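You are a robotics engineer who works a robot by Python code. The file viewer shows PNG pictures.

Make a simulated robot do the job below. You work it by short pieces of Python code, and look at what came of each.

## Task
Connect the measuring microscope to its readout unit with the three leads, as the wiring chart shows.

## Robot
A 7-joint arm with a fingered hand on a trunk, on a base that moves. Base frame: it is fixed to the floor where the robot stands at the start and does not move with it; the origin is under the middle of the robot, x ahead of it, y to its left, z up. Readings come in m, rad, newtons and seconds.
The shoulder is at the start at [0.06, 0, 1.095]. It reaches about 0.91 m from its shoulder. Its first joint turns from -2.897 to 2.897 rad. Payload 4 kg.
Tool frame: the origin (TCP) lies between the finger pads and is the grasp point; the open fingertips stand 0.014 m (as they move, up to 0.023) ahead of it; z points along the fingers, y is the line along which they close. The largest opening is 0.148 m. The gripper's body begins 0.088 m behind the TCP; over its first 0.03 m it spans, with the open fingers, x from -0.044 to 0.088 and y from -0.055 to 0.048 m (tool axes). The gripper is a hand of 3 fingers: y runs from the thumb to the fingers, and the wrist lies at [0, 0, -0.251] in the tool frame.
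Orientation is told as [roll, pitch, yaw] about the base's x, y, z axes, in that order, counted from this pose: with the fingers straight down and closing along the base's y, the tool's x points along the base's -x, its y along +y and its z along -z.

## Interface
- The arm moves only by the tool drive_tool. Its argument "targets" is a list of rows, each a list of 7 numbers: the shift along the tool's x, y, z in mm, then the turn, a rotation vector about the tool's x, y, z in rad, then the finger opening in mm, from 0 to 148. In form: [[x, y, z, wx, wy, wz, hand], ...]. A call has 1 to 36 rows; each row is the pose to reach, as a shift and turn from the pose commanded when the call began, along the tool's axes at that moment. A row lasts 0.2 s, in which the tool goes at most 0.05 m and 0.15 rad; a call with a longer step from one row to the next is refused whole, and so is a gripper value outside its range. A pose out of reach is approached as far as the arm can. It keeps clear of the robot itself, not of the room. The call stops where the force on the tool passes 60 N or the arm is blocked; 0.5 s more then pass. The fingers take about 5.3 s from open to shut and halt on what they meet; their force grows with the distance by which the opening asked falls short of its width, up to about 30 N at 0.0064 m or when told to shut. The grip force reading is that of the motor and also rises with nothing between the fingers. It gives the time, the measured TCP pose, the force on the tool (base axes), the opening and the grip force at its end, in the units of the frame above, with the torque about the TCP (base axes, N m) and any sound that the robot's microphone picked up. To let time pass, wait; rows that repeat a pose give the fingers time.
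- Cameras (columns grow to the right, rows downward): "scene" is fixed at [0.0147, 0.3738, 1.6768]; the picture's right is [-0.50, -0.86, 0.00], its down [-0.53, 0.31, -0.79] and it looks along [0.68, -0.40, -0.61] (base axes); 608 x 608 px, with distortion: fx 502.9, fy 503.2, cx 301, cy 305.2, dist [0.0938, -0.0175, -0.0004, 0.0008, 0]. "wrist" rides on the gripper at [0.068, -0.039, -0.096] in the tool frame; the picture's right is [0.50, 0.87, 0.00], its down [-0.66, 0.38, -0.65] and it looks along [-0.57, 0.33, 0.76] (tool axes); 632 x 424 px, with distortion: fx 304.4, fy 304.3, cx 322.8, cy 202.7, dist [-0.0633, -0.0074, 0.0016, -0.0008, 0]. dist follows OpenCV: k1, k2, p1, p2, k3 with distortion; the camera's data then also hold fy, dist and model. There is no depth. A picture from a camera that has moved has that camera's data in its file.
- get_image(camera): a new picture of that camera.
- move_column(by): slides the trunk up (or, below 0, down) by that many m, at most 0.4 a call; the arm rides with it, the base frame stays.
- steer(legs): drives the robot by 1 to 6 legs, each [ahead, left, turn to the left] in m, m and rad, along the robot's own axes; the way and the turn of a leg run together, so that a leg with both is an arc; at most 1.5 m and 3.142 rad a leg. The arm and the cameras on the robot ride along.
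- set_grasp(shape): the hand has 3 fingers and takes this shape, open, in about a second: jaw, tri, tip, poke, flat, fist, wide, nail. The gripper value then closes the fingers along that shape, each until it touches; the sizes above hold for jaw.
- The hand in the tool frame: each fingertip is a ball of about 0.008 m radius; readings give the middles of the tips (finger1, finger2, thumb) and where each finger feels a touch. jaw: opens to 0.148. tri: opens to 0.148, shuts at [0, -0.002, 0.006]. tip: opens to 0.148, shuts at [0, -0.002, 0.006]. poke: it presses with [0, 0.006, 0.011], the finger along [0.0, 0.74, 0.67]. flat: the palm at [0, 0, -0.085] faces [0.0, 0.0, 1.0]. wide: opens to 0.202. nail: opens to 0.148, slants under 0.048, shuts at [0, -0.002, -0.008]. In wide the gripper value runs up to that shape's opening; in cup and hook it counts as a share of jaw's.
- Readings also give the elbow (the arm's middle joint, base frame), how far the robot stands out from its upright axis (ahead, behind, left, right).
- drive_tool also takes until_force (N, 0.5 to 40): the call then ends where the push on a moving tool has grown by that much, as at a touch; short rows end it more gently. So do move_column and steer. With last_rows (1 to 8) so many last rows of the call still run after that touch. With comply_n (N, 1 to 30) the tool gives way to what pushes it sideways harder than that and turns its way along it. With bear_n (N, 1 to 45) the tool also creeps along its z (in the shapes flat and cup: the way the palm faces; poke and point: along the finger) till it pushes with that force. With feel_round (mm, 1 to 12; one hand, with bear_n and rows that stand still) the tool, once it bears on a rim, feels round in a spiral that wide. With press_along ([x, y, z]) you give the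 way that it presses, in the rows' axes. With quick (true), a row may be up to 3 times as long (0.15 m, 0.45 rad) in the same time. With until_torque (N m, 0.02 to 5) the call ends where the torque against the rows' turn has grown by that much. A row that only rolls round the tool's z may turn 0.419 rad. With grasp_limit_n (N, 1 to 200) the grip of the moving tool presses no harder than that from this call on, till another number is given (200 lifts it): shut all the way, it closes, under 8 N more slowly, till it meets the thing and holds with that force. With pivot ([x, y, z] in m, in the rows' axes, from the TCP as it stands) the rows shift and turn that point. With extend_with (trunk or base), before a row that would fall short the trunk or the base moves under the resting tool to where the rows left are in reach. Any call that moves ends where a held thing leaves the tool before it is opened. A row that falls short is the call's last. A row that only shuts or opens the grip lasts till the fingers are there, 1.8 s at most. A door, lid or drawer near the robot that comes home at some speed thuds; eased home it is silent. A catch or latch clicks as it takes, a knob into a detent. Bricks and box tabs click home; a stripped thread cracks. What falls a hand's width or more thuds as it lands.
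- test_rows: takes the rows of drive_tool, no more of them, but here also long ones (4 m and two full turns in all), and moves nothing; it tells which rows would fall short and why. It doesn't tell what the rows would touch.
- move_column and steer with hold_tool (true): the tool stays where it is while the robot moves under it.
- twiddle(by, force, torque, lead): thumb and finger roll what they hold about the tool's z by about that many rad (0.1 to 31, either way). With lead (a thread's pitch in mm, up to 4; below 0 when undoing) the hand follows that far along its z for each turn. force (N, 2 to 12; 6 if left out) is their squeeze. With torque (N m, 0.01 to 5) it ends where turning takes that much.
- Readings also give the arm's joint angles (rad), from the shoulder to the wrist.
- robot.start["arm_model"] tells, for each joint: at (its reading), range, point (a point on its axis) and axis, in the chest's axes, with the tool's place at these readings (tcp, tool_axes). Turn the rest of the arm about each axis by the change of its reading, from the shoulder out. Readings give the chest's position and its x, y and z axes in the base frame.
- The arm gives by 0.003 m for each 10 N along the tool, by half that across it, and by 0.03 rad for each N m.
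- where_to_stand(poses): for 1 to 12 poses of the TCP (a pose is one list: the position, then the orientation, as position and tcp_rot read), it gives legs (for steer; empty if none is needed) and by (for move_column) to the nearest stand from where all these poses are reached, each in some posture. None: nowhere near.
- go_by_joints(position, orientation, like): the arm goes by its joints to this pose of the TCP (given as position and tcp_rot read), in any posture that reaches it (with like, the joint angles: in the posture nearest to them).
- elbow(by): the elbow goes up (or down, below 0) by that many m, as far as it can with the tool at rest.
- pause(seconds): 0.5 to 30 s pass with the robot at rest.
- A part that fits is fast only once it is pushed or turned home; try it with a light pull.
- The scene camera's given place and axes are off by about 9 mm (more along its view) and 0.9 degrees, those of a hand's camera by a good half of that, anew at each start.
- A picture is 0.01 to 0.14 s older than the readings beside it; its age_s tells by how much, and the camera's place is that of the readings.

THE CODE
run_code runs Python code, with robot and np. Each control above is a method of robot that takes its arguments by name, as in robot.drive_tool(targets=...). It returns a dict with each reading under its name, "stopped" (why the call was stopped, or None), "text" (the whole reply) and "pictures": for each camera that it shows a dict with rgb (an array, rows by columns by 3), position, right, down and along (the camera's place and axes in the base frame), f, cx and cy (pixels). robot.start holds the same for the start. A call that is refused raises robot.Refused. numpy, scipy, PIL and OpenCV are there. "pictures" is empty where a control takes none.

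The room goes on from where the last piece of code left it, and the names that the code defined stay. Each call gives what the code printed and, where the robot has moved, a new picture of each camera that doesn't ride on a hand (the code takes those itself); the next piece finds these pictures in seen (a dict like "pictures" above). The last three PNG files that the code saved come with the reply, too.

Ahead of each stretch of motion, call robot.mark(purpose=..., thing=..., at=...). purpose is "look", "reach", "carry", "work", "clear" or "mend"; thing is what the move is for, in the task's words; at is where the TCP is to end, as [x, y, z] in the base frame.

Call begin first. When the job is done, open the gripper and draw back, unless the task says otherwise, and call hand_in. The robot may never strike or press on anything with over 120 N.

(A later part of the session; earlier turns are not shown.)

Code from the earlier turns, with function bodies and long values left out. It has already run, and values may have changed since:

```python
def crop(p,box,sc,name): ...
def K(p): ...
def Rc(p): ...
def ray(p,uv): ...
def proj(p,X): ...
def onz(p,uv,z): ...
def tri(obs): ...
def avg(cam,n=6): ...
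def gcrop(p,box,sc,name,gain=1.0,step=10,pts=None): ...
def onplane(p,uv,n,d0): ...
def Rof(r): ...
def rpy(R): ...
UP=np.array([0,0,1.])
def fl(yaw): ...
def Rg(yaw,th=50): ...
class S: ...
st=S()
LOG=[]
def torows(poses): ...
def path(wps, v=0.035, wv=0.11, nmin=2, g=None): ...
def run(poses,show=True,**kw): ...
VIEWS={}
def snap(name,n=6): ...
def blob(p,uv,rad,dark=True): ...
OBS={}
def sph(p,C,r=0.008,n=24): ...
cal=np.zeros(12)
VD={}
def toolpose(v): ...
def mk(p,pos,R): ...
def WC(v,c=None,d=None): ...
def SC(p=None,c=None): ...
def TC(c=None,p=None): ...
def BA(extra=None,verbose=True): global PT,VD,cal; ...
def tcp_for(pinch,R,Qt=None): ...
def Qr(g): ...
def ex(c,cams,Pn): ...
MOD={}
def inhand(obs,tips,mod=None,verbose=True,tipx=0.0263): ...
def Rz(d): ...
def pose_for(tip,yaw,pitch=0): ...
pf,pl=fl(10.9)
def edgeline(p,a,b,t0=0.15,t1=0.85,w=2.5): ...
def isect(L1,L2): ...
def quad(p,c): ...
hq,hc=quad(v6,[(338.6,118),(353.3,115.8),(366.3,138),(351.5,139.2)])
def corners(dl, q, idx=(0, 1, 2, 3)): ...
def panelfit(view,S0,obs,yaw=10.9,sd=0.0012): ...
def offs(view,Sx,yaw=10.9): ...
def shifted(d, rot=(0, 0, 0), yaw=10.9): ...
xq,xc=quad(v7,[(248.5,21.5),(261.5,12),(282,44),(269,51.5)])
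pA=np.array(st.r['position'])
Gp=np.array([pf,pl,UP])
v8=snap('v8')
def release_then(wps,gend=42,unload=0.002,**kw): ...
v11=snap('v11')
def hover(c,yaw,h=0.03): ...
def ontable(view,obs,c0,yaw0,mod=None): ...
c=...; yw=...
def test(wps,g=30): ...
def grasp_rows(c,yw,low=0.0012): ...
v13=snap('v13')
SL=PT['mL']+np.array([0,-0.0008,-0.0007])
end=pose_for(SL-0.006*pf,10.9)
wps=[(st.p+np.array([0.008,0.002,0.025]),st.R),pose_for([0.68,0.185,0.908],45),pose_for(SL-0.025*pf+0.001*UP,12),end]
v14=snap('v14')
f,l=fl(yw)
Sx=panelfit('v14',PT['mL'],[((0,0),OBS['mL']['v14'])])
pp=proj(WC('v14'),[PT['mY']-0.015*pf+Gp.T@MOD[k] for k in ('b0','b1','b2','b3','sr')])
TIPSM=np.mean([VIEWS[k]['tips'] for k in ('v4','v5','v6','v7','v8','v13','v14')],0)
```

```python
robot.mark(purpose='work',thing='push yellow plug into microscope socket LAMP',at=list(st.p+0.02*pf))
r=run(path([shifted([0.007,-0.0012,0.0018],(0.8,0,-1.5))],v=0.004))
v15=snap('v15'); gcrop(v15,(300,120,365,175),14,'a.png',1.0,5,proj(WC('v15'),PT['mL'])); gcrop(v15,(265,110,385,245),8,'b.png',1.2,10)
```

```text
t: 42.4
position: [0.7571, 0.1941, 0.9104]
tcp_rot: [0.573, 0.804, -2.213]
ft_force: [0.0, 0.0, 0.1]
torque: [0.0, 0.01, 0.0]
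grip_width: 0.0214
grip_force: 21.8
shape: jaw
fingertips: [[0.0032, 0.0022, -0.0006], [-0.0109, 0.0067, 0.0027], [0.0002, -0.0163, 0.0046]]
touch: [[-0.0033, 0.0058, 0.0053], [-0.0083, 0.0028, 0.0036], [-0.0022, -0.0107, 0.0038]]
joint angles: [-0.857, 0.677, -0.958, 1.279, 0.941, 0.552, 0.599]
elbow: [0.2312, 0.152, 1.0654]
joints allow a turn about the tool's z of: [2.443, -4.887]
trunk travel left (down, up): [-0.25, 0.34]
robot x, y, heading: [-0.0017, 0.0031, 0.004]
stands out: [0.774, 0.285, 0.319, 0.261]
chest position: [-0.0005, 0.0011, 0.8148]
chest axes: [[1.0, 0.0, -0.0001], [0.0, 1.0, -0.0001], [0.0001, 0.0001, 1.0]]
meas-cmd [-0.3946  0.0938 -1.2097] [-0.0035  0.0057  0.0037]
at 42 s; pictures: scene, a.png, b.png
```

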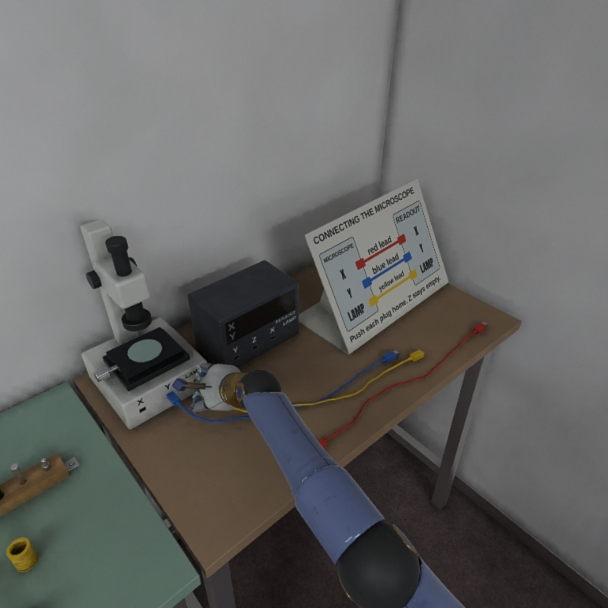

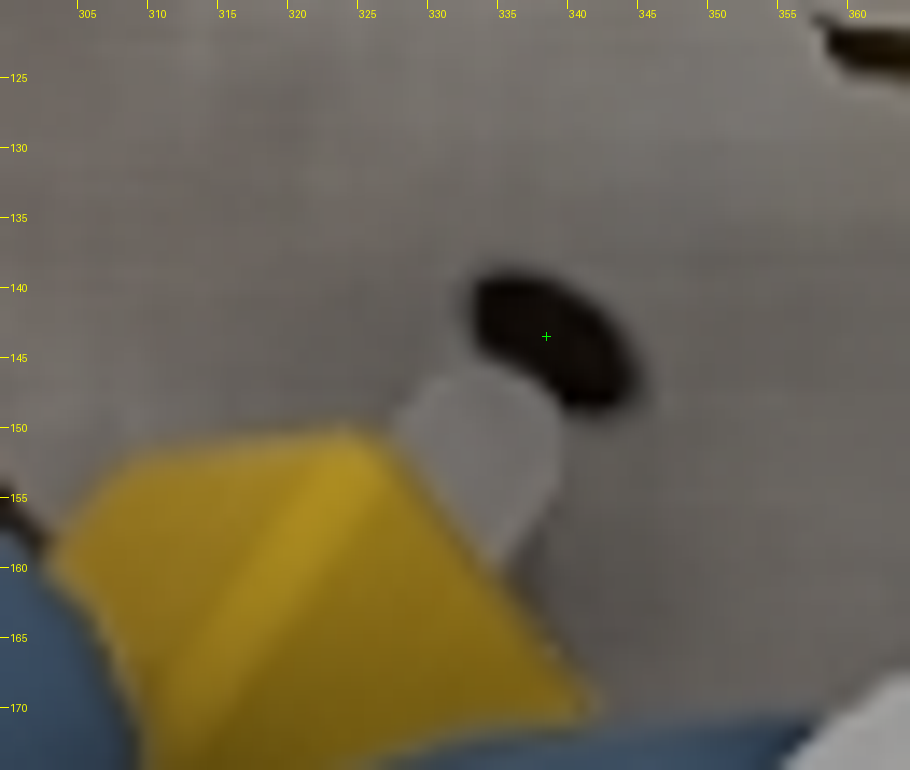

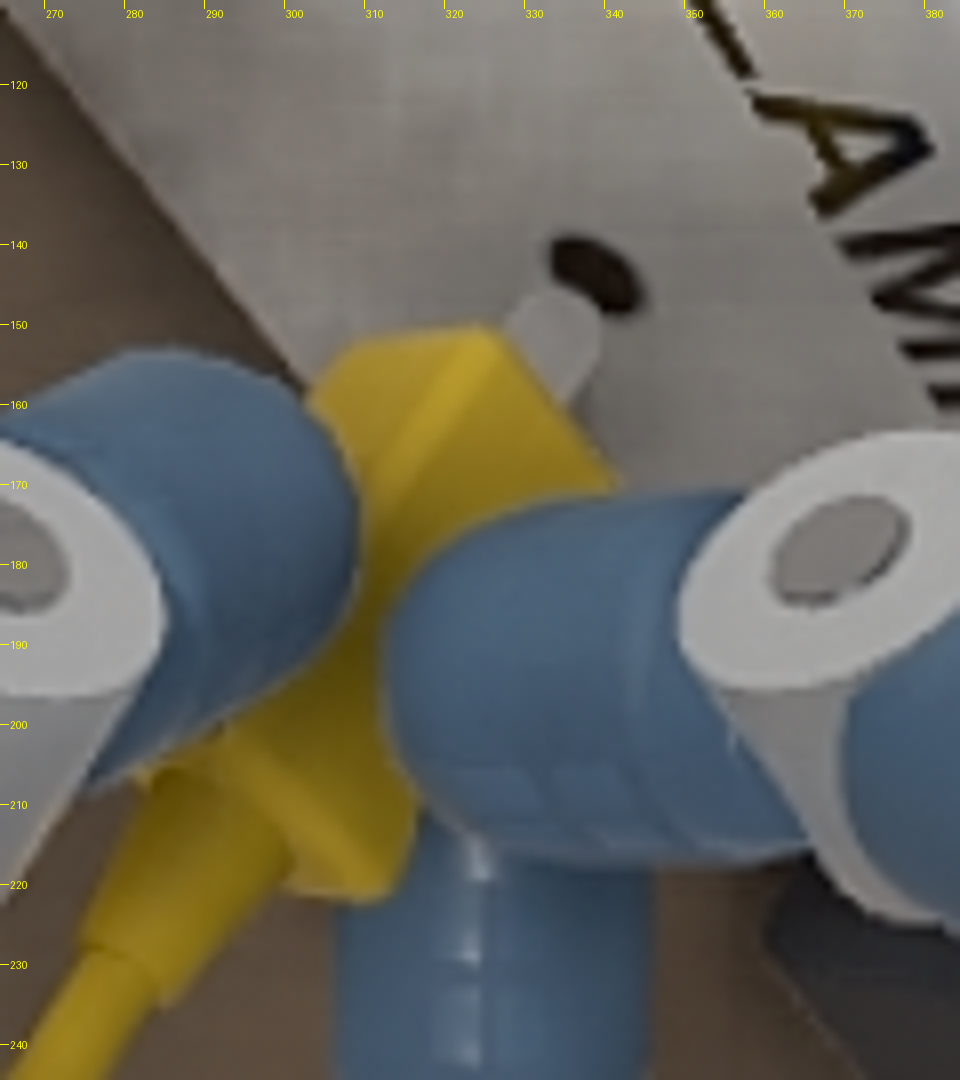

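```python
Sx=panelfit('v15',PT['mL'],[((0,0),np.array([338.7,144.3]))]); d=offs('v15',Sx)
def rep(r): print('stopped:',r['stopped'],'| heard:',r.get('heard'),'| moved',Gp@(np.array(r['position'])-pA)*1000,'F',Gp@r['ft_force'],'cmd-meas',Gp@(st.p-r['position'])*1000)
def push(gap,depth,lat=(0,0)):
    global pA
    pA=np.array(st.r['position'])
    r=run([(*shifted([x,*lat]),0) for x in np.linspace(0.001,gap+0.005,4)],show=False,until_force=5); rep(r)
    F=Gp@r['ft_force']; m=Gp@(np.array(r['position'])-pA)
    if r['stopped'] or m[0]<gap+0.0028: return r
    r=run([(*shifted([x,0,0]),0) for x in np.linspace(0,depth-0.005+0.008,8)[1:]],show=False,until_force=16); rep(r); return r
r=push(d[0],0.010)
v16=snap('v16'); gcrop(v16,(265,110,385,245),8,'b.png',1.2,10)
```

```text
socket shift f,l,u [-0.1971 -0.3151  0.0367] cost 0.04968272045856301
socket - tip (f,l,u) mm [ 2.2884 -0.2122  0.241 ]  plug rpy [-1.1501 -1.3461  1.3355]
stopped: None | heard: None | moved [4.7592 0.9166 0.    ] F [-3.7961 -1.2039  1.    ] cmd-meas [ 2.8989 -1.0833  1.2097]
at 44 s; pictures: scene, b.png
```

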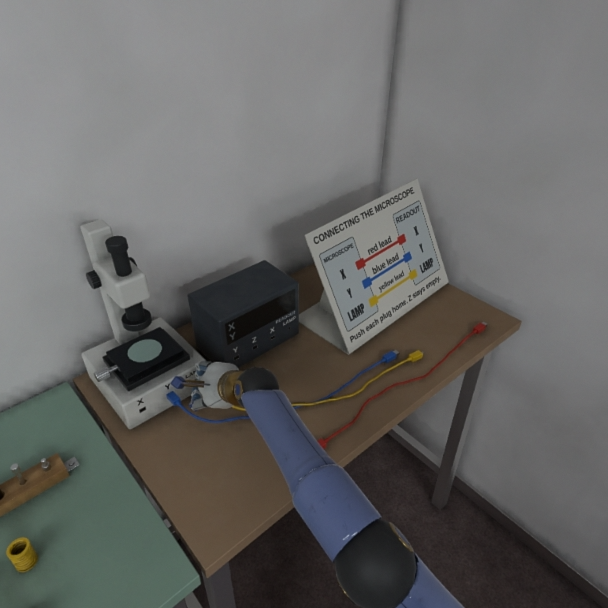

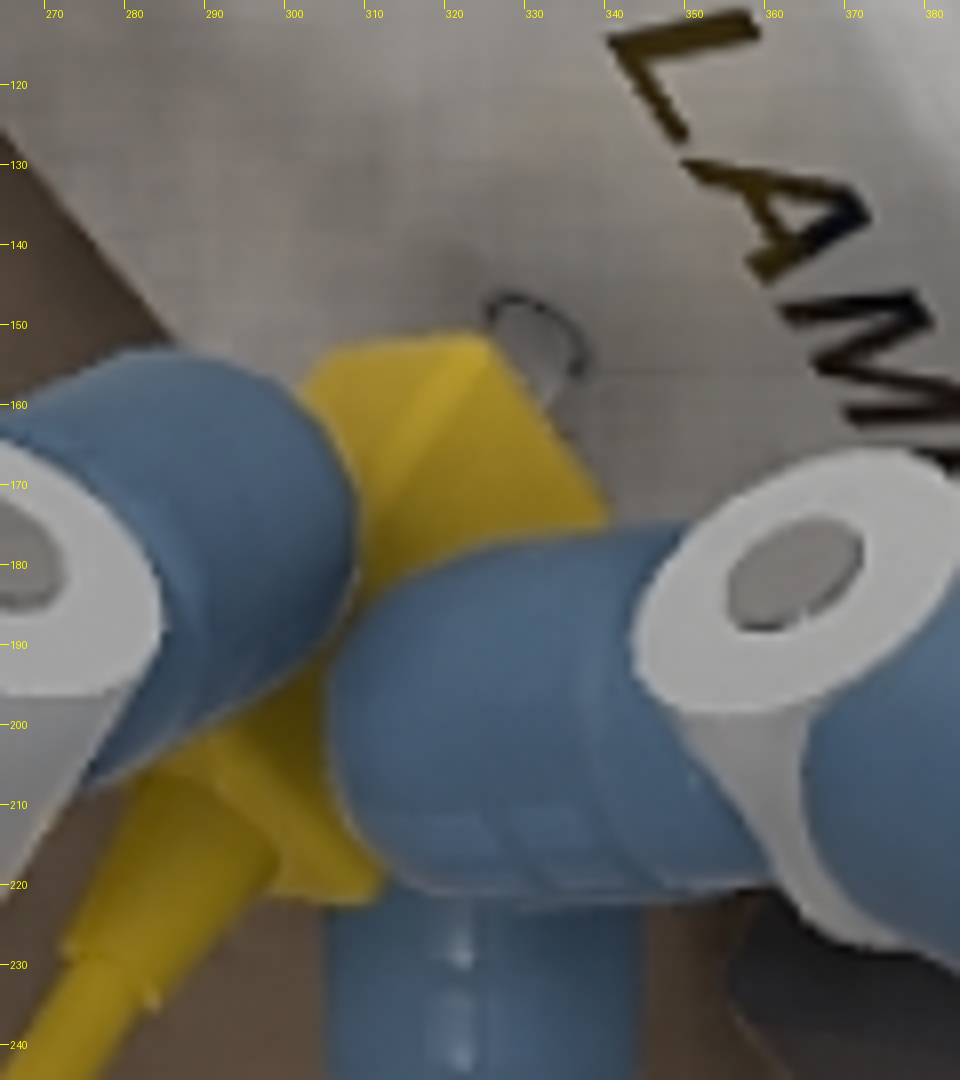

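```python
r=run([(*shifted([x,-0.0007,0.0004]),0) for x in np.linspace(0,0.007,5)[1:]],show=False,until_force=7); rep(r)
m=Gp@(np.array(r['position'])-pA)
if m[0]>0.0075:
    r=run([(*shifted([x,0,0]),0) for x in np.linspace(0,0.0205-Gp[0]@(st.p-pA),5)[1:]],until_force=12); rep(r)
v17=snap('v17'); gcrop(v17,(265,110,385,245),8,'b.png',1.2,10)
```

```text
stopped: stopped in row 4: the force on the tool changed by as much as was asked; the commanded pose now lies on the row's line, as far along as the tool got | heard: None | moved [ 8.7096 -0.2515 -0.4   ] F [-2.372  -0.1543 -0.8   ] cmd-meas [0. 0. 0.]
t: 46.6
position: [0.7702, 0.1981, 0.9119]
tcp_rot: [0.571, 0.804, -2.213]
ft_force: [-5.2, -0.6, 0.2]
torque: [0.05, 0.04, 0.04]
grip_width: 0.0222
grip_force: 21.6
shape: jaw
fingertips: [[0.0005, 0.0014, -0.0036], [-0.0103, 0.008, 0.0025], [0.0002, -0.0163, 0.0046]]
touch: [[-0.0044, 0.0023, 0.0054], [-0.008, 0.0036, 0.0042], [-0.002, -0.0105, 0.0039]]
joint angles: [-0.812, 0.721, -0.946, 1.197, 0.937, 0.586, 0.632]
elbow: [0.2477, 0.1528, 1.0533]
joints allow a turn about the tool's z of: [2.443, -4.712]
trunk travel left (down, up): [-0.25, 0.34]
robot x, y, heading: [-0.0015, 0.0031, 0.004]
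stands out: [0.786, 0.285, 0.319, 0.261]
chest position: [-0.0008, 0.0011, 0.8148]
chest axes: [[1.0, 0.0001, 0.0005], [-0.0001, 1.0, -0.0001], [-0.0005, 0.0001, 1.0]]
heard: snap
stopped in row 4: the force on the tool changed by as much as was asked; the commanded pose now lies on the row's line, as far along as the tool got
meas-cmd [-7.0777  0.3705  1.9   ] [ 0.0008  0.0011 -0.0006]
stopped: stopped in row 4: the force on the tool changed by as much as was asked; the commanded pose now lies on the row's line, as far along as the tool got | heard: snap | moved [13.62    1.4507  1.5   ] F [-5.2196  0.3941  0.2   ] cmd-meas [0. 0. 0.]
at 47 s; pictures: scene, b.png
```

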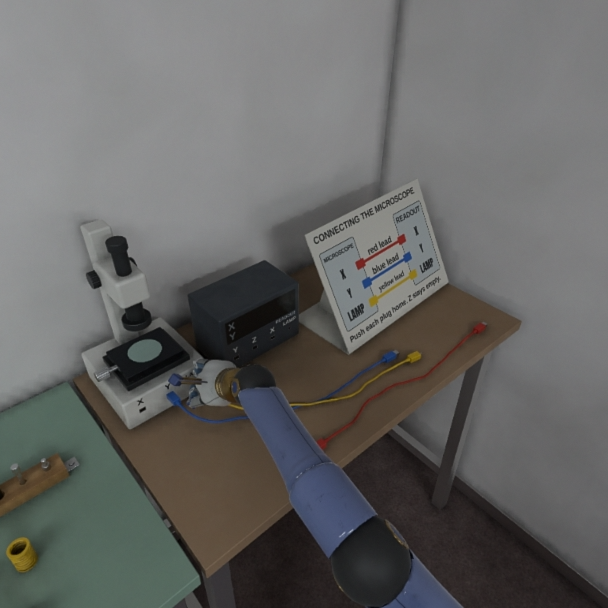

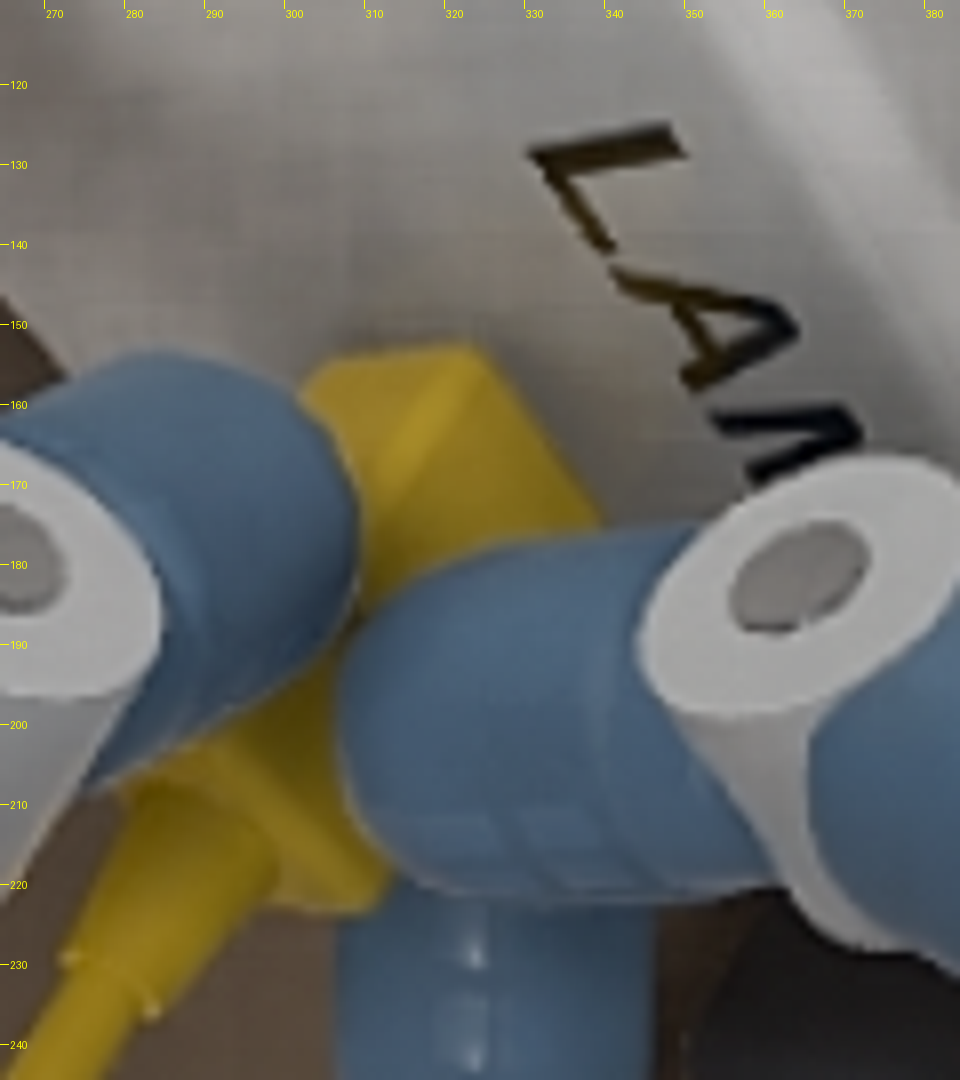

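```python
def pull(thing):
    F=Gp@st.r['ft_force']; x=(3.3-F[0])/1750
    robot.mark(purpose='work',thing='light pull on '+thing,at=list(st.p-x*pf))
    r=run([(*shifted([-x*a,0,0]),0) for a in (0.45,0.8,1)],show=False); rep(r); return r
r=pull('yellow plug in microscope socket LAMP')
v18=snap('v18'); gcrop(v18,(265,110,385,245),8,'b.png',1.2,10)
```

```text
stopped: None | heard: None | moved [11.886  -0.1503 -0.4   ] F [2.2323 0.4867 0.4   ] cmd-meas [-3.1343  1.601   1.9   ]
at 48 s; pictures: scene, b.png
```

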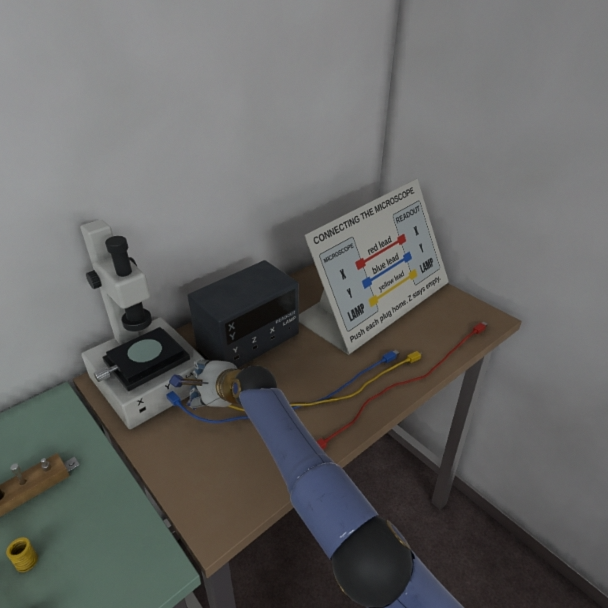

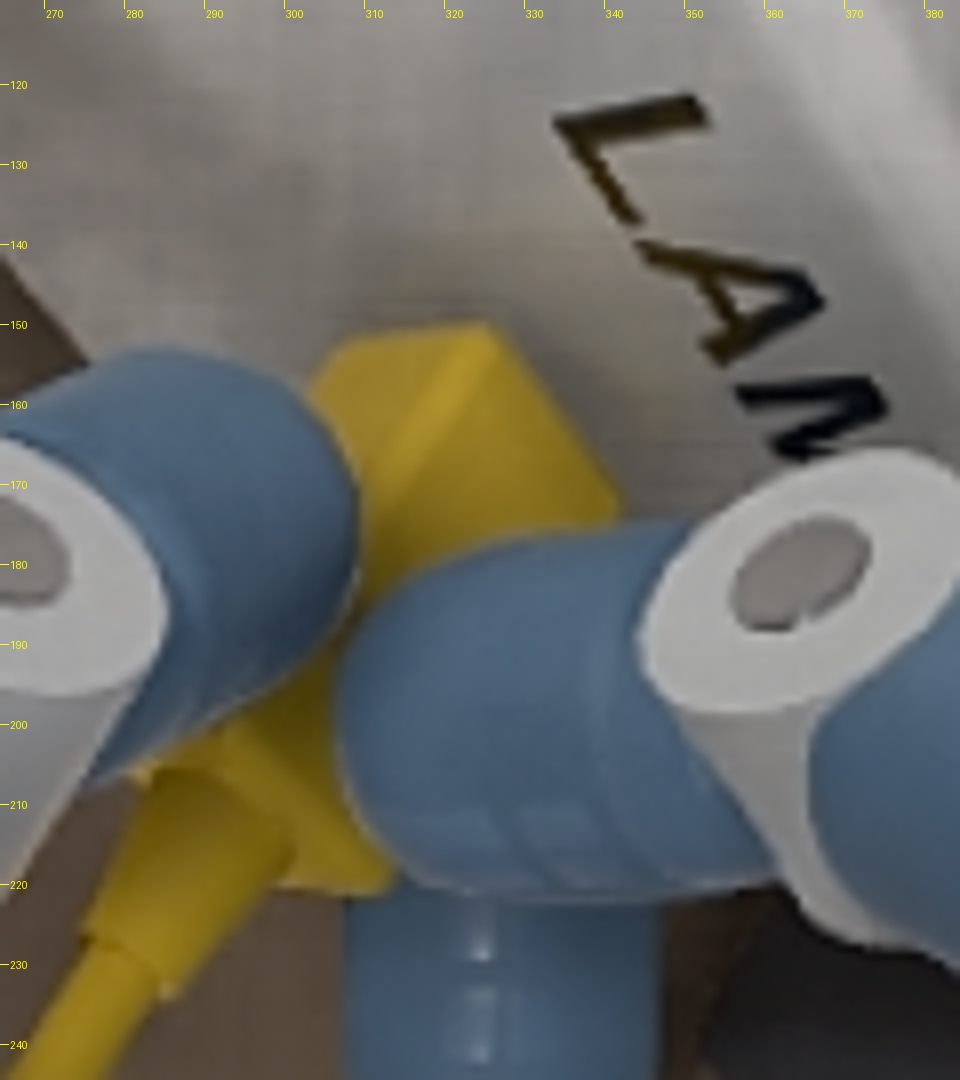

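```python
robot.mark(purpose='clear',thing='yellow plug in microscope socket LAMP',at=list(shifted([-0.035,0,0.035])[0]))
r=run(release_then([shifted([-0.035,0,0.035])],gend=36,v=0.02),show=False); print(r['stopped'],r.get('heard'))
v19=snap('v19')
def seatpts(view,S_,yaw=10.9): 
    Gq=np.array([*fl(yaw),UP]); return proj(WC(view),[S_-0.015*Gq[0]+Gq.T@MOD[k] for k in ('b0','b1','b2','b3','b4','sr')])
gcrop(v19,(260,90,360,190),9,'a.png',1.2,10,seatpts('v19',PT['mL']))
hp=hover(PT['rL'],101,0.03)
robot.mark(purpose='reach',thing='red lead, microscope-end plug',at=list(hover(PT['rL'],101,0)[0]))
r=run(path([((st.p+hp[0])/2+UP*0.012,Rg(55,50)),hp],v=0.03,wv=0.115,g=40))
v20=snap('v20'); gcrop(v20,(0,0,632,424),2,'b.png',1.2,50); gcrop(v20,(260,90,360,200),9,'c.png',1.2,10)
```

```text
None None
t: 53.6
position: [0.5395, 0.02, 0.9108]
tcp_rot: [0.54, 0.724, -0.654]
ft_force: [0.9, -0.4, 0.2]
torque: [0.01, 0.02, 0.01]
grip_width: 0.0387
grip_force: 0.0
shape: jaw
fingertips: [[0.0239, 0.0129, 0.0062], [-0.0249, 0.0143, 0.0059], [0.0, -0.027, 0.0054]]
joint angles: [0.108, 0.604, -0.37, 1.11, 0.942, 1.953, -1.042]
elbow: [0.2771, -0.0344, 1.0714]
joints allow a turn about the tool's z of: [4.014, -2.094]
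trunk travel left (down, up): [-0.25, 0.34]
robot x, y, heading: [-0.0017, 0.0031, 0.004]
stands out: [0.628, 0.285, 0.319, 0.261]
chest position: [0.0002, 0.0005, 0.8139]
chest axes: [[1.0, 0.0, -0.0001], [0.0, 1.0, 0.0], [0.0001, 0.0, 1.0]]
meas-cmd [ 0.787   0.2126 -1.7292] [ 0.0007 -0.0023 -0.0087]
at 54 s; pictures: scene, a.png, b.png, c.png
```

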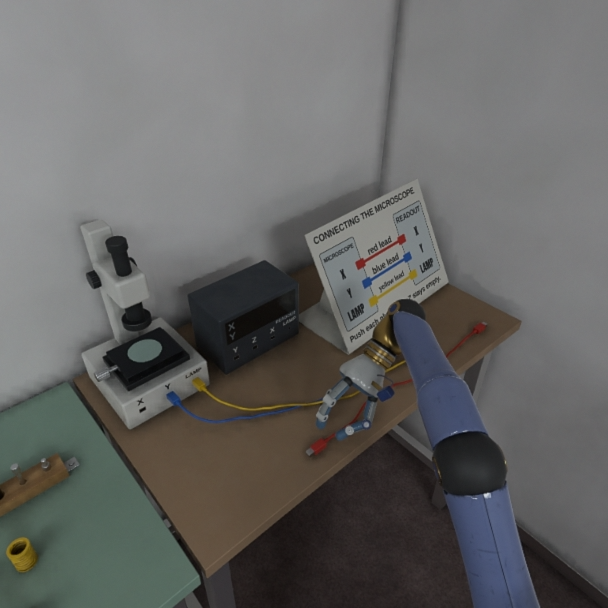

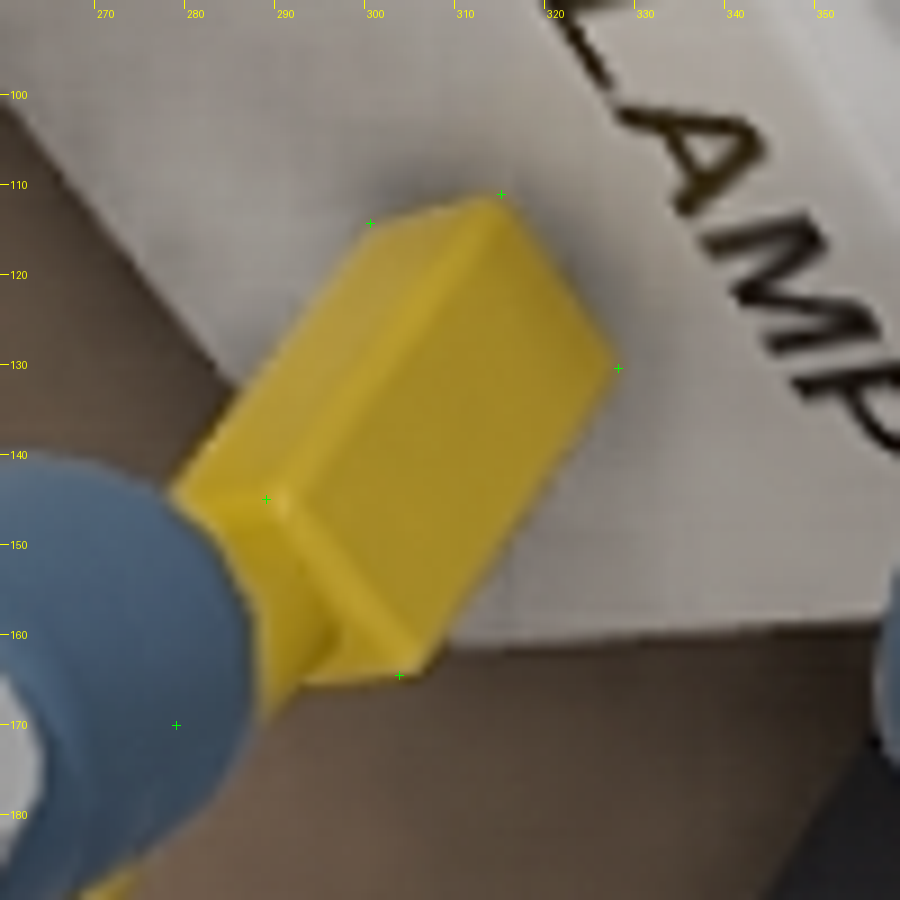

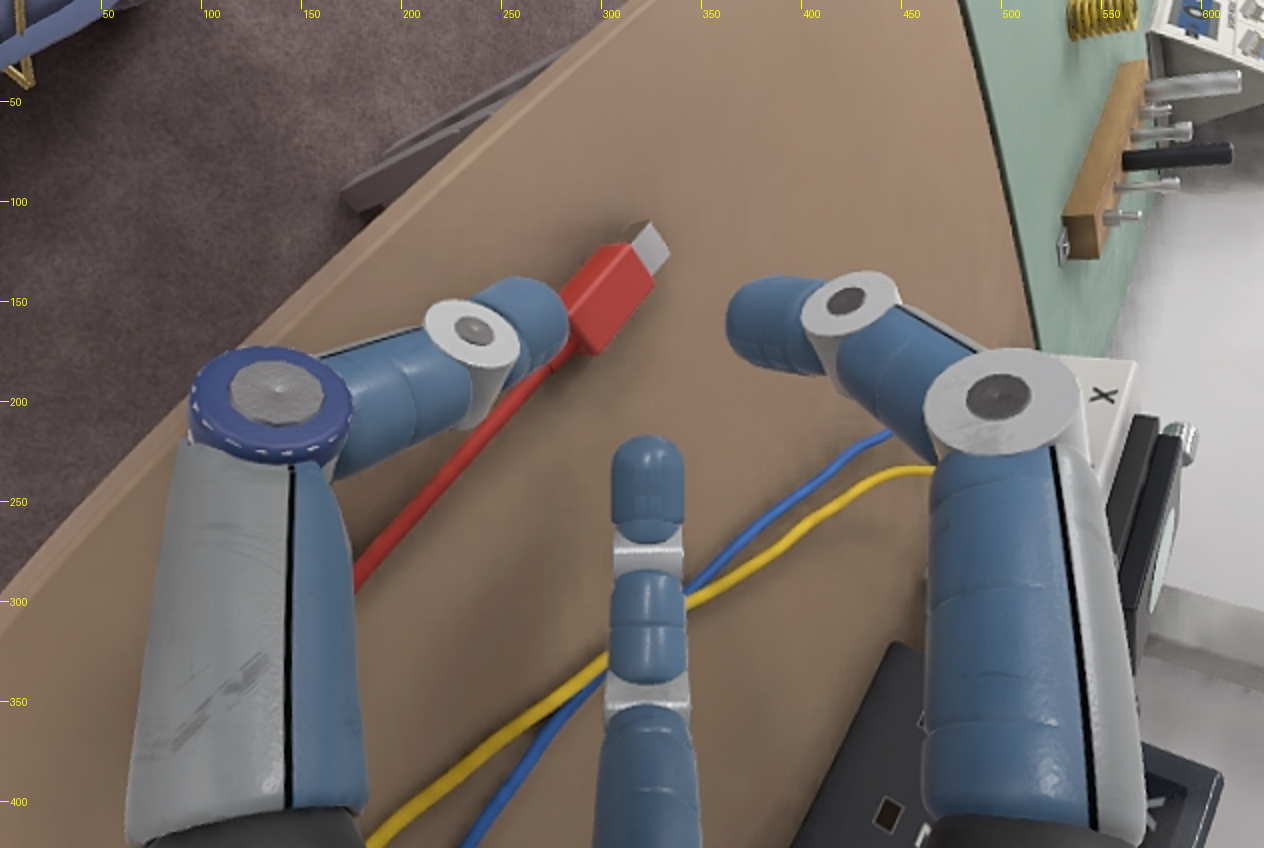

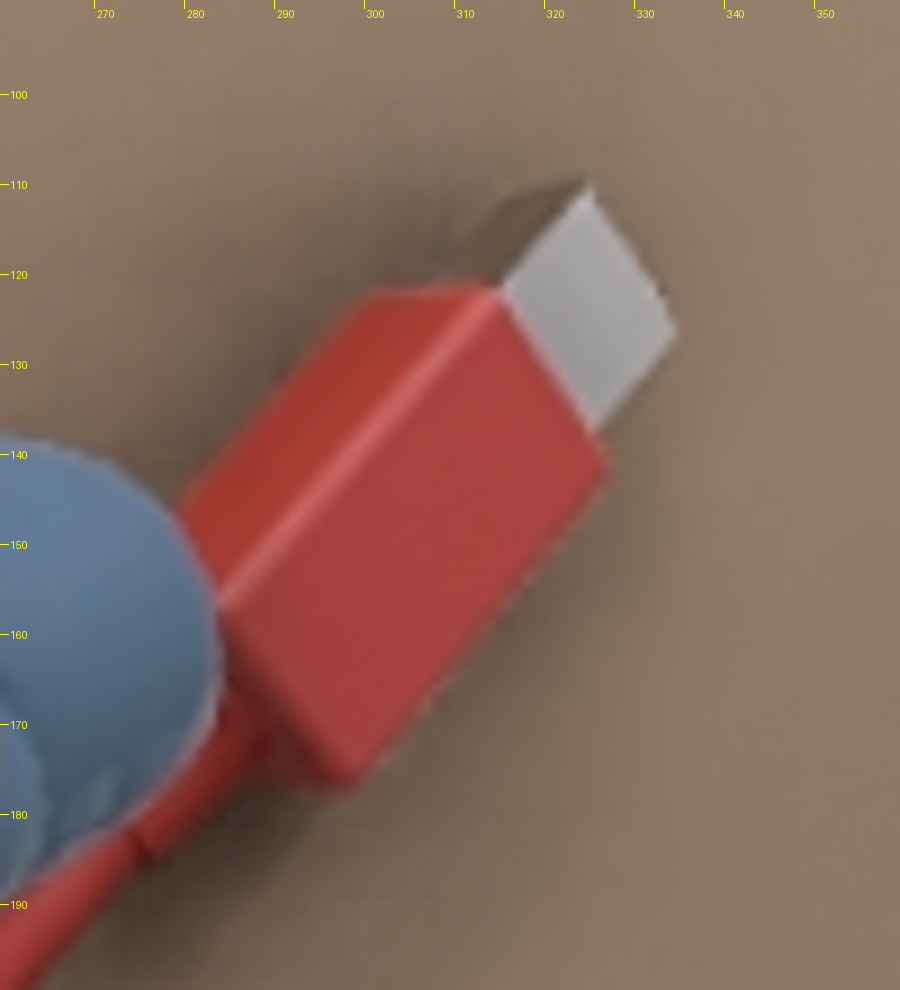

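```python
c,yw=ontable('v20',{'t1':(325,110),'t2':(335.2,126.3),'b1':(315,121.3),'b2':(327.7,141.3),'b3':(299,177.7),'b0':(283.5,157),'b4':(300.5,122)},PT['rL'],100)
r=run(grasp_rows(c,yw),grasp_limit_n=22)
v21=snap('v21'); gcrop(v21,(265,125,365,245),9,'a.png',1.2,10)
```

```text
plug [  0.5339   0.0486   0.866  100.2803] cost 1.1527490698746772 [ 0.1  0.   0.2  0.1 -0.1 -0.6  0.1  0.3 -0.5 -0.4  0.8  0.3 -0.7  0.4  0.1]
t: 56.4
position: [0.5358, 0.0416, 0.8781]
tcp_rot: [0.54, 0.724, -0.662]
ft_force: [0.2, -1.1, 3.1]
torque: [0.05, 0.04, 0.04]
grip_width: 0.0218
grip_force: 21.3
shape: jaw
fingertips: [[0.0027, 0.0013, -0.0023], [-0.0107, 0.0099, 0.0043], [0.0002, -0.0143, 0.0043]]
touch: [[-0.0007, 0.001, 0.0058], [-0.0089, 0.0045, 0.0029], [-0.0022, -0.0095, 0.0037]]
joint angles: [0.058, 0.572, -0.361, 1.265, 0.923, 1.838, -1.098]
elbow: [0.2702, -0.0239, 1.0803]
joints allow a turn about the tool's z of: [4.189, -1.92]
trunk travel left (down, up): [-0.25, 0.34]
robot x, y, heading: [-0.0017, 0.0031, 0.004]
stands out: [0.624, 0.285, 0.319, 0.261]
chest position: [0.0, 0.0005, 0.814]
chest axes: [[1.0, -0.0001, 0.0001], [0.0001, 1.0, 0.0], [-0.0001, 0.0, 1.0]]
meas-cmd [ 0.7641 -0.7684 -1.0056] [ 0.0007 -0.0023 -0.0042]
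at 56 s; pictures: scene, a.png
```

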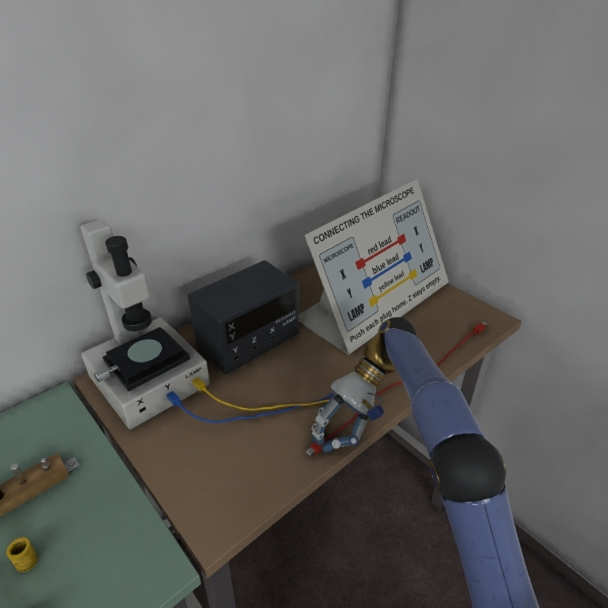

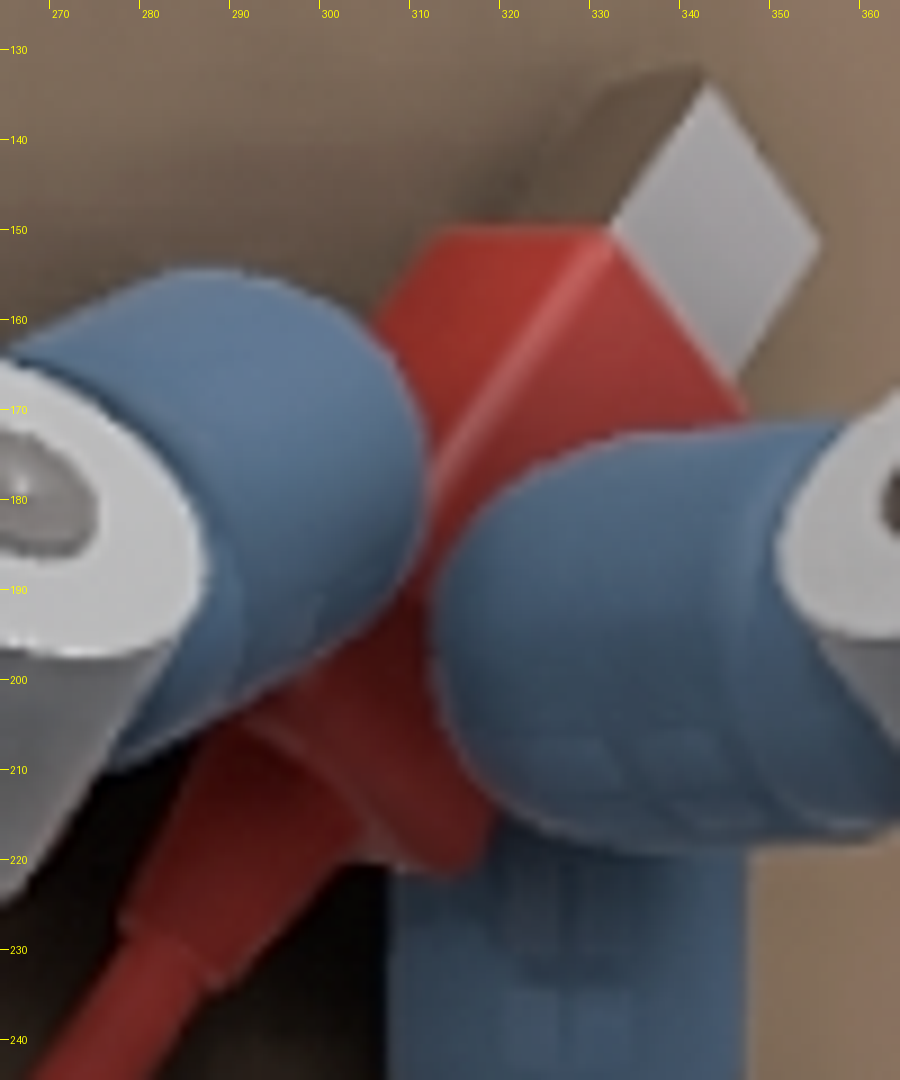

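```python
tipT,RpT=inhand({'t1':(338.9,135.2),'t2':(351.1,153.3),'b1':(329,150.5),'b4':(309.7,152),'b3':(314,222.5),'sr':(281.3,230.7)},TIPSM)
TYP=(tipT.copy(),RpT.copy())
end=pose_for(PT['mX']-0.008*pf+0.0012*UP,10.9)
robot.mark(purpose='carry',thing='red lead plug to microscope socket X',at=list(end[0]))
wps=[(st.p+np.array([0.003,0.008,0.025]),st.R),pose_for([0.62,0.225,0.912],62),pose_for(PT['mX']-0.05*pf+0.006*UP-0.004*pl,18),end]
r=run(path(wps,v=0.022,wv=0.1))
v22=snap('v22'); gcrop(v22,(0,0,632,424),2,'a.png',1.2,50); gcrop(v22,(265,110,385,245),8,'b.png',1.2,10,proj(WC('v22'),PT['mX']))
```

```text
centre [  5.791   -0.0088 -13.1837] tip [ 32.0249   0.6425 -14.9295] roll,pitch(down),yaw [-0.3888  3.806   1.422 ] sd [0.8252 0.5585 0.4148] cost 1.720011492419147 pinch in plug [-8.0968  0.2164  5.4841]
t: 61.5
position: [0.7269, 0.31, 0.9089]
tcp_rot: [0.59, 0.788, -2.212]
ft_force: [-0.2, -0.3, -0.1]
torque: [0.01, 0.03, 0.0]
grip_width: 0.0211
grip_force: 22.3
shape: jaw
fingertips: [[0.003, 0.0017, -0.002], [-0.0121, 0.007, 0.003], [0.0001, -0.0157, 0.0044]]
touch: [[-0.0025, 0.0028, 0.0061], [-0.0109, 0.003, 0.0029], [-0.0013, -0.0113, 0.0041]]
joint angles: [-1.0, 0.724, -0.883, 1.154, 0.483, 0.548, 1.134]
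elbow: [0.2133, 0.1871, 1.0528]
joints allow a turn about the tool's z of: [2.094, -4.887]
trunk travel left (down, up): [-0.25, 0.34]
robot x, y, heading: [-0.0017, 0.0031, 0.004]
stands out: [0.744, 0.285, 0.392, 0.261]
chest position: [0.0001, 0.0006, 0.8139]
chest axes: [[1.0, 0.0, -0.0001], [0.0, 1.0, -0.0002], [0.0001, 0.0002, 1.0]]
meas-cmd [ 1.9743 -0.5235 -2.6519] [ 0.0071 -0.0046 -0.0034]
at 61 s; pictures: scene, a.png, b.png
```

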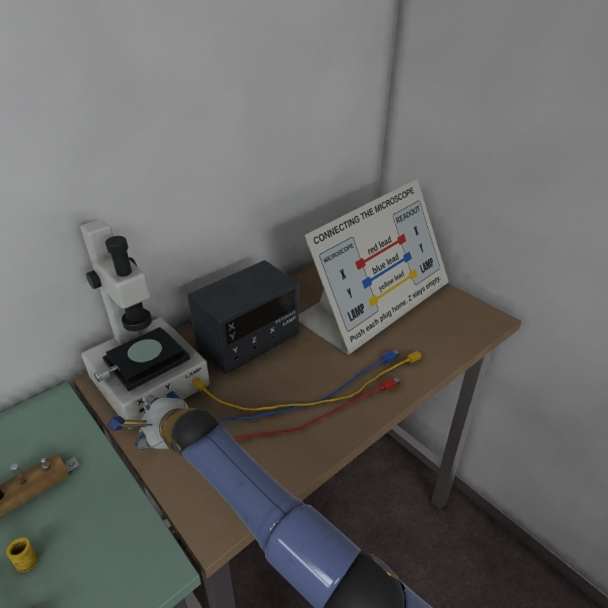

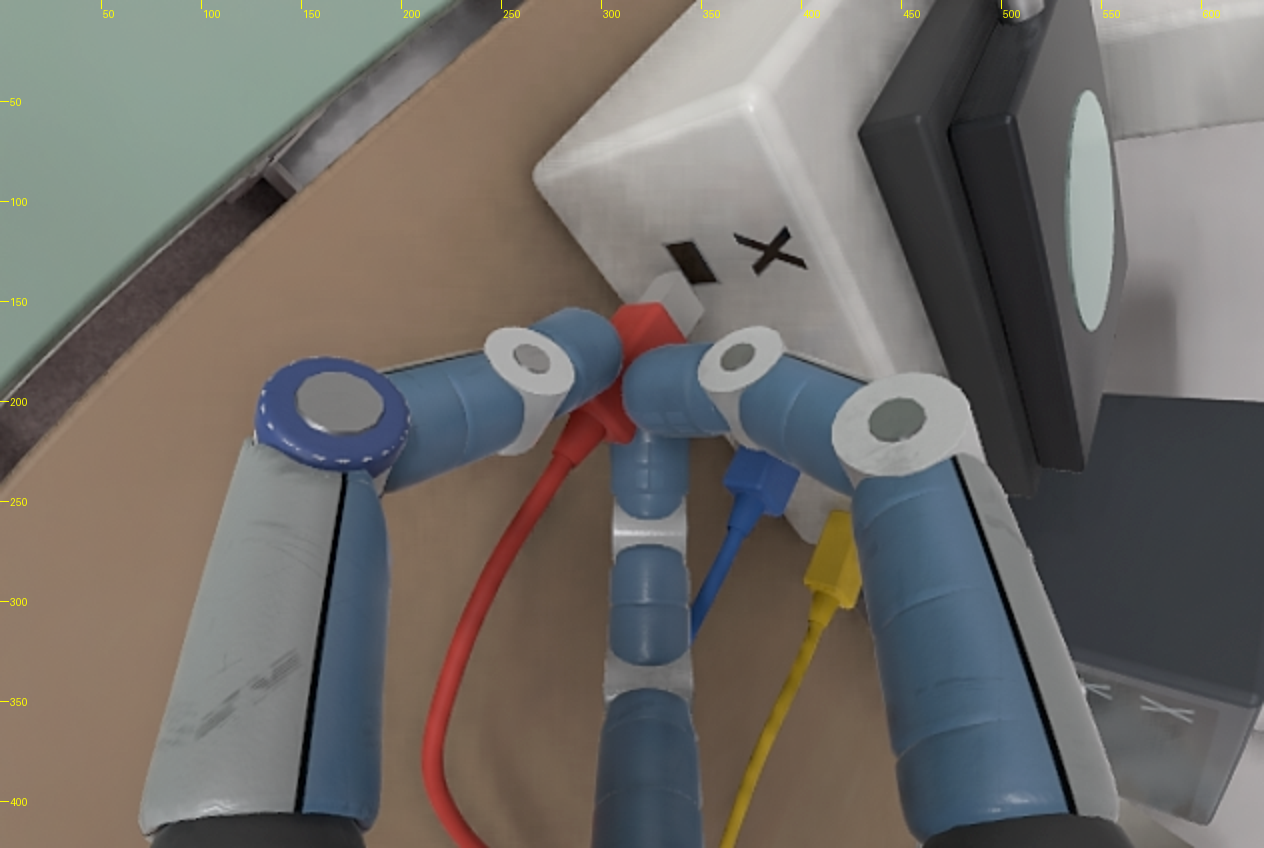

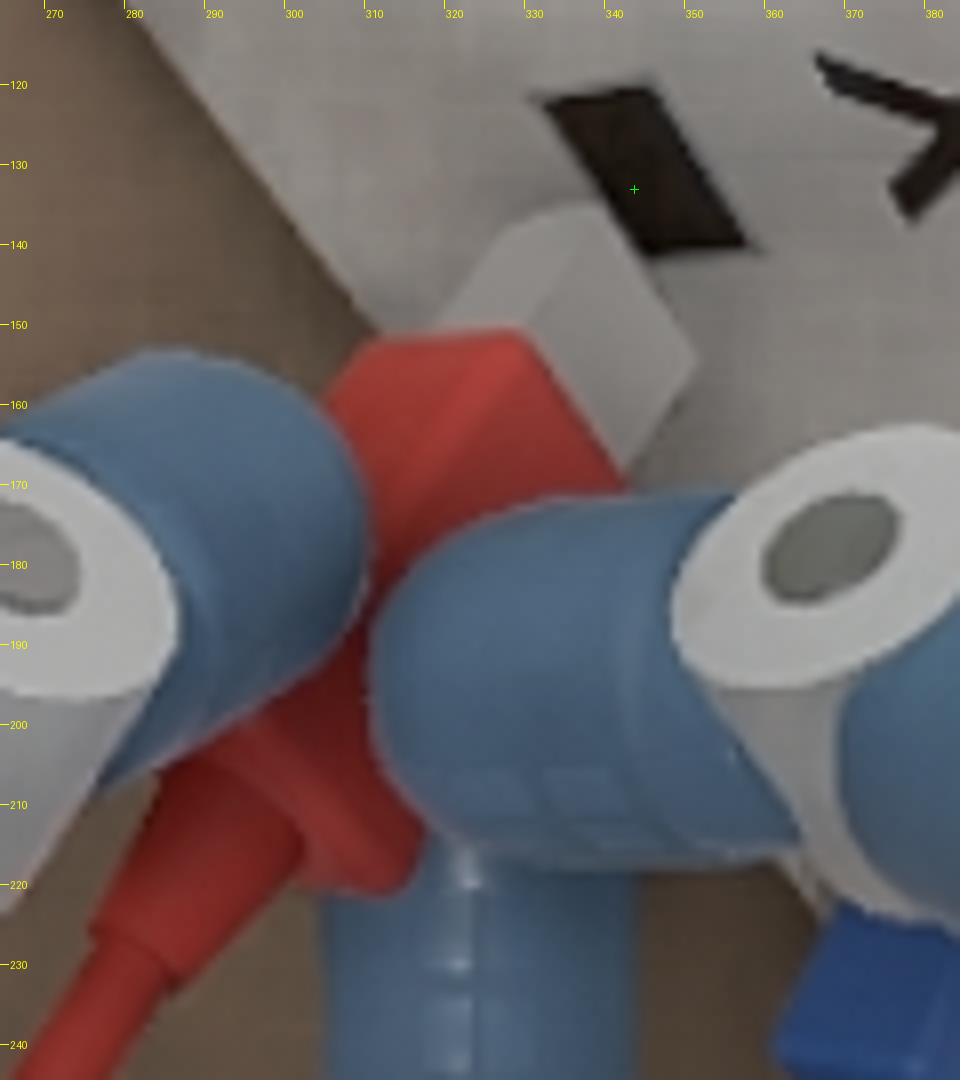

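```python
hq,hc=quad(v22,[(331.5,121.8),(346,119.8),(359,140.5),(344.8,142)]); print(hq,hc)
mq=quad(v22,[(330,150.7),(339.7,135.7),(351.9,154.2),(342,169)])[0]; print(mq)
tipT,RpT=inhand({'t1':mq[1],'t2':mq[2],'b1':(330,150.6),'b4':(310.3,151.7),'b3':(314.3,221.5),'sr':(281.3,229.6)},TIPSM)
offs('v22',PT['mX'])
Sx=panelfit('v22',PT['mX'],corners(0,hq),sd=0.0008); d=offs('v22',Sx)
print(v22['tp'],WC('v22')['P'],st.p)
```

```text
[[331.8065 122.0346]
 [345.751  119.8751]
 [358.6823 140.4462]
 [344.6651 142.1384]] [345.1982 131.2087]
[[329.5155 150.1227]
 [340.9502 136.164 ]
 [351.8221 154.9182]
 [342.3254 168.903 ]]
centre [  6.0872  -0.1122 -13.0928] tip [ 32.3113  -0.3791 -15.0719] roll,pitch(down),yaw [-0.1595  4.3156 -0.5832] sd [0.8196 0.5485 0.405 ] cost 3.2595416770550822 pinch in plug [-8.4389  0.0691  5.2971]
socket - tip (f,l,u) mm [6.1288 2.7387 0.445 ]  plug rpy [ 0.7304  0.2249 -2.1239]
socket shift f,l,u [0.9631 0.2667 0.5239] cost 1.5764861964824564
socket - tip (f,l,u) mm [7.0919 3.0054 0.9688]  plug rpy [ 0.7304  0.2249 -2.1239]
[0.7269 0.31   0.9089] [0.7268 0.3091 0.9099] [0.7249 0.3105 0.9116]
at 61 s; pictures: none, as the robot has not moved
```

```python
tipT,RpT=inhand({'t1':(339.7,135.5),'t2':(351.9,154.2),'b1':(330,150.6),'b4':(310.3,151.7),'b3':(314.3,221.5),'sr':(281.3,229.6)},TIPSM)
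d=offs('v22',Sx)
robot.mark(purpose='work',thing='push red plug into microscope socket X',at=list(st.p+0.019*pf))
r=run(path([shifted([d[0]-0.0028,d[1]-0.0003,d[2]-0.0005],(-0.4,0,1.1))],v=0.003),show=False)
v23=snap('v23'); gcrop(v23,(300,108,370,178),14,'a.png',1.2,5,proj(WC('v23'),PT['mX'])); offs('v23',PT['mX'])
```

```text
centre [  6.145   -0.1591 -13.2406] tip [ 32.3769  -0.0725 -15.1307] roll,pitch(down),yaw [-0.5326  4.1212  0.1891] sd [0.8235 0.5533 0.4091] cost 1.5161720623509496 pinch in plug [-8.4872  0.1881  5.4709]
socket - tip (f,l,u) mm [7.014  2.7001 1.0183]  plug rpy [ 0.302   0.019  -1.3568]
socket - tip (f,l,u) mm [ 1.3705  1.1857 -0.6433]  plug rpy [-0.1626  0.0046 -0.4276]
at 62 s; pictures: scene, a.png
```

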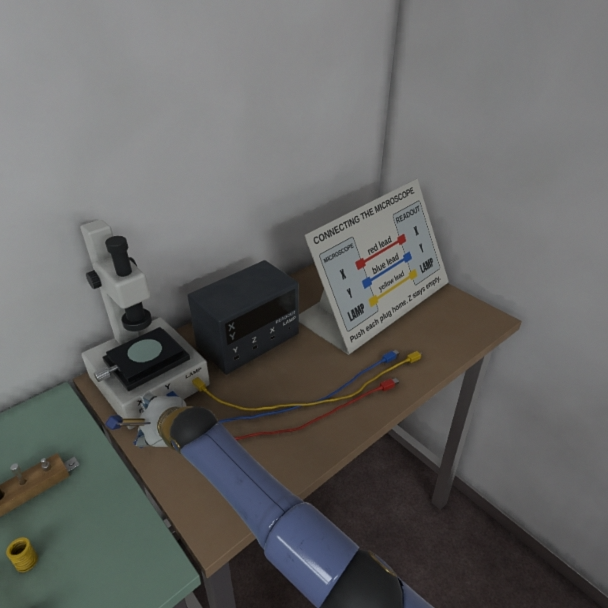

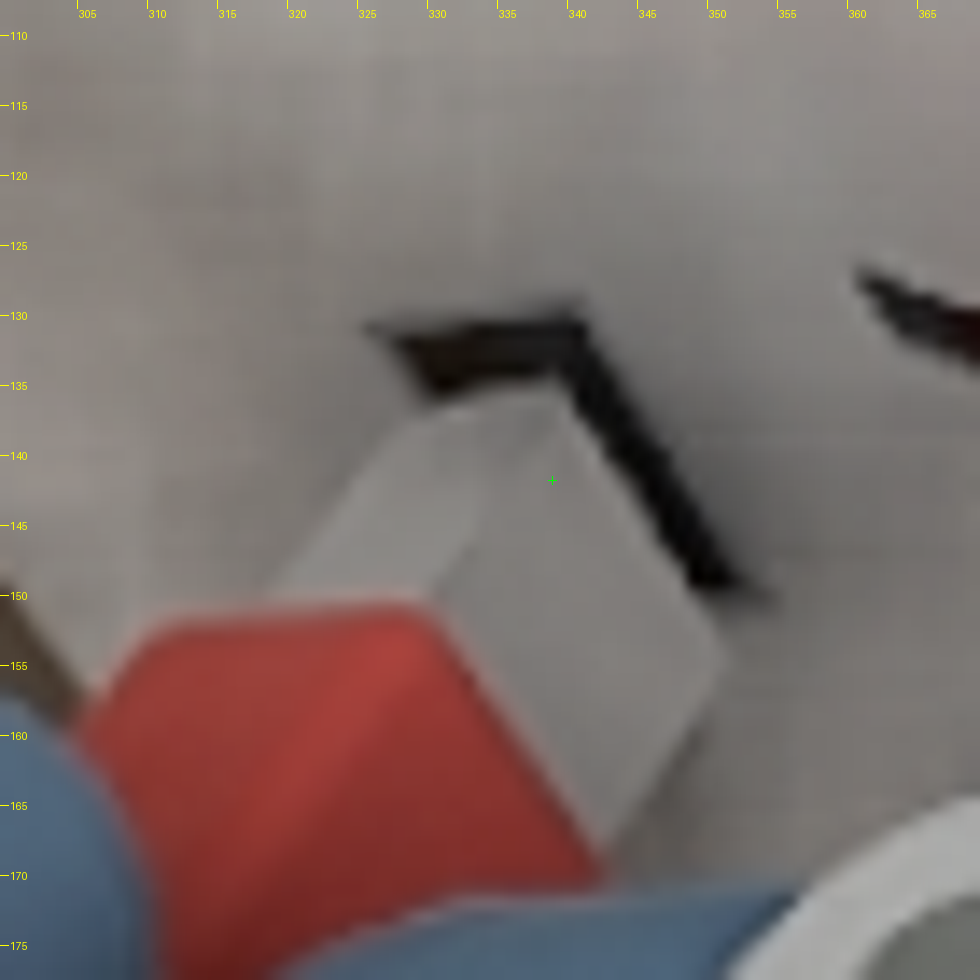

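```python
Sx=panelfit('v23',PT['mX'],corners(0,[(326.5,131),(340.6,129),(353.5,150)],(0,1,2)),sd=0.0008); d=offs('v23',Sx)
def push(gap,depth,lat=(0,0)):
    global pA
    pA=np.array(st.r['position'])
    r=run([(*shifted([x,*lat]),0) for x in [0.0005,*np.linspace(gap,gap+0.005,3)]],show=False,until_force=6); rep(r)
    F=Gp@r['ft_force']; m=Gp@(np.array(r['position'])-pA)
    if r['stopped'] or (m[0]<gap+0.0028 and F[0]<-3): return r
    r=run([(*shifted([x,0,0]),0) for x in np.linspace(0,depth-0.005+0.008,8)[1:]],show=False,until_force=16); rep(r); return r
r=push(d[0],0.012,(d[1]-0.0002,d[2]-0.0004))
v24=snap('v24'); gcrop(v24,(265,110,385,245),8,'b.png',1.2,10)
```

```text
socket shift f,l,u [0.6241 0.2333 0.5042] cost 0.6955881092399079
socket - tip (f,l,u) mm [ 1.9946  1.419  -0.1391]  plug rpy [-0.1626  0.0046 -0.4276]
stopped: None | heard: None | moved [ 5.1258  1.7625 -0.1   ] F [-3.2143 -0.2976  0.3   ] cmd-meas [-0.1593  2.1242  0.5274]
stopped: None | heard: snap | moved [16.5135  2.7266  0.5   ] F [-16.5775  -2.0014  -0.7   ] cmd-meas [ 3.4529  1.1602 -0.0726]
at 66 s; pictures: scene, b.png
```

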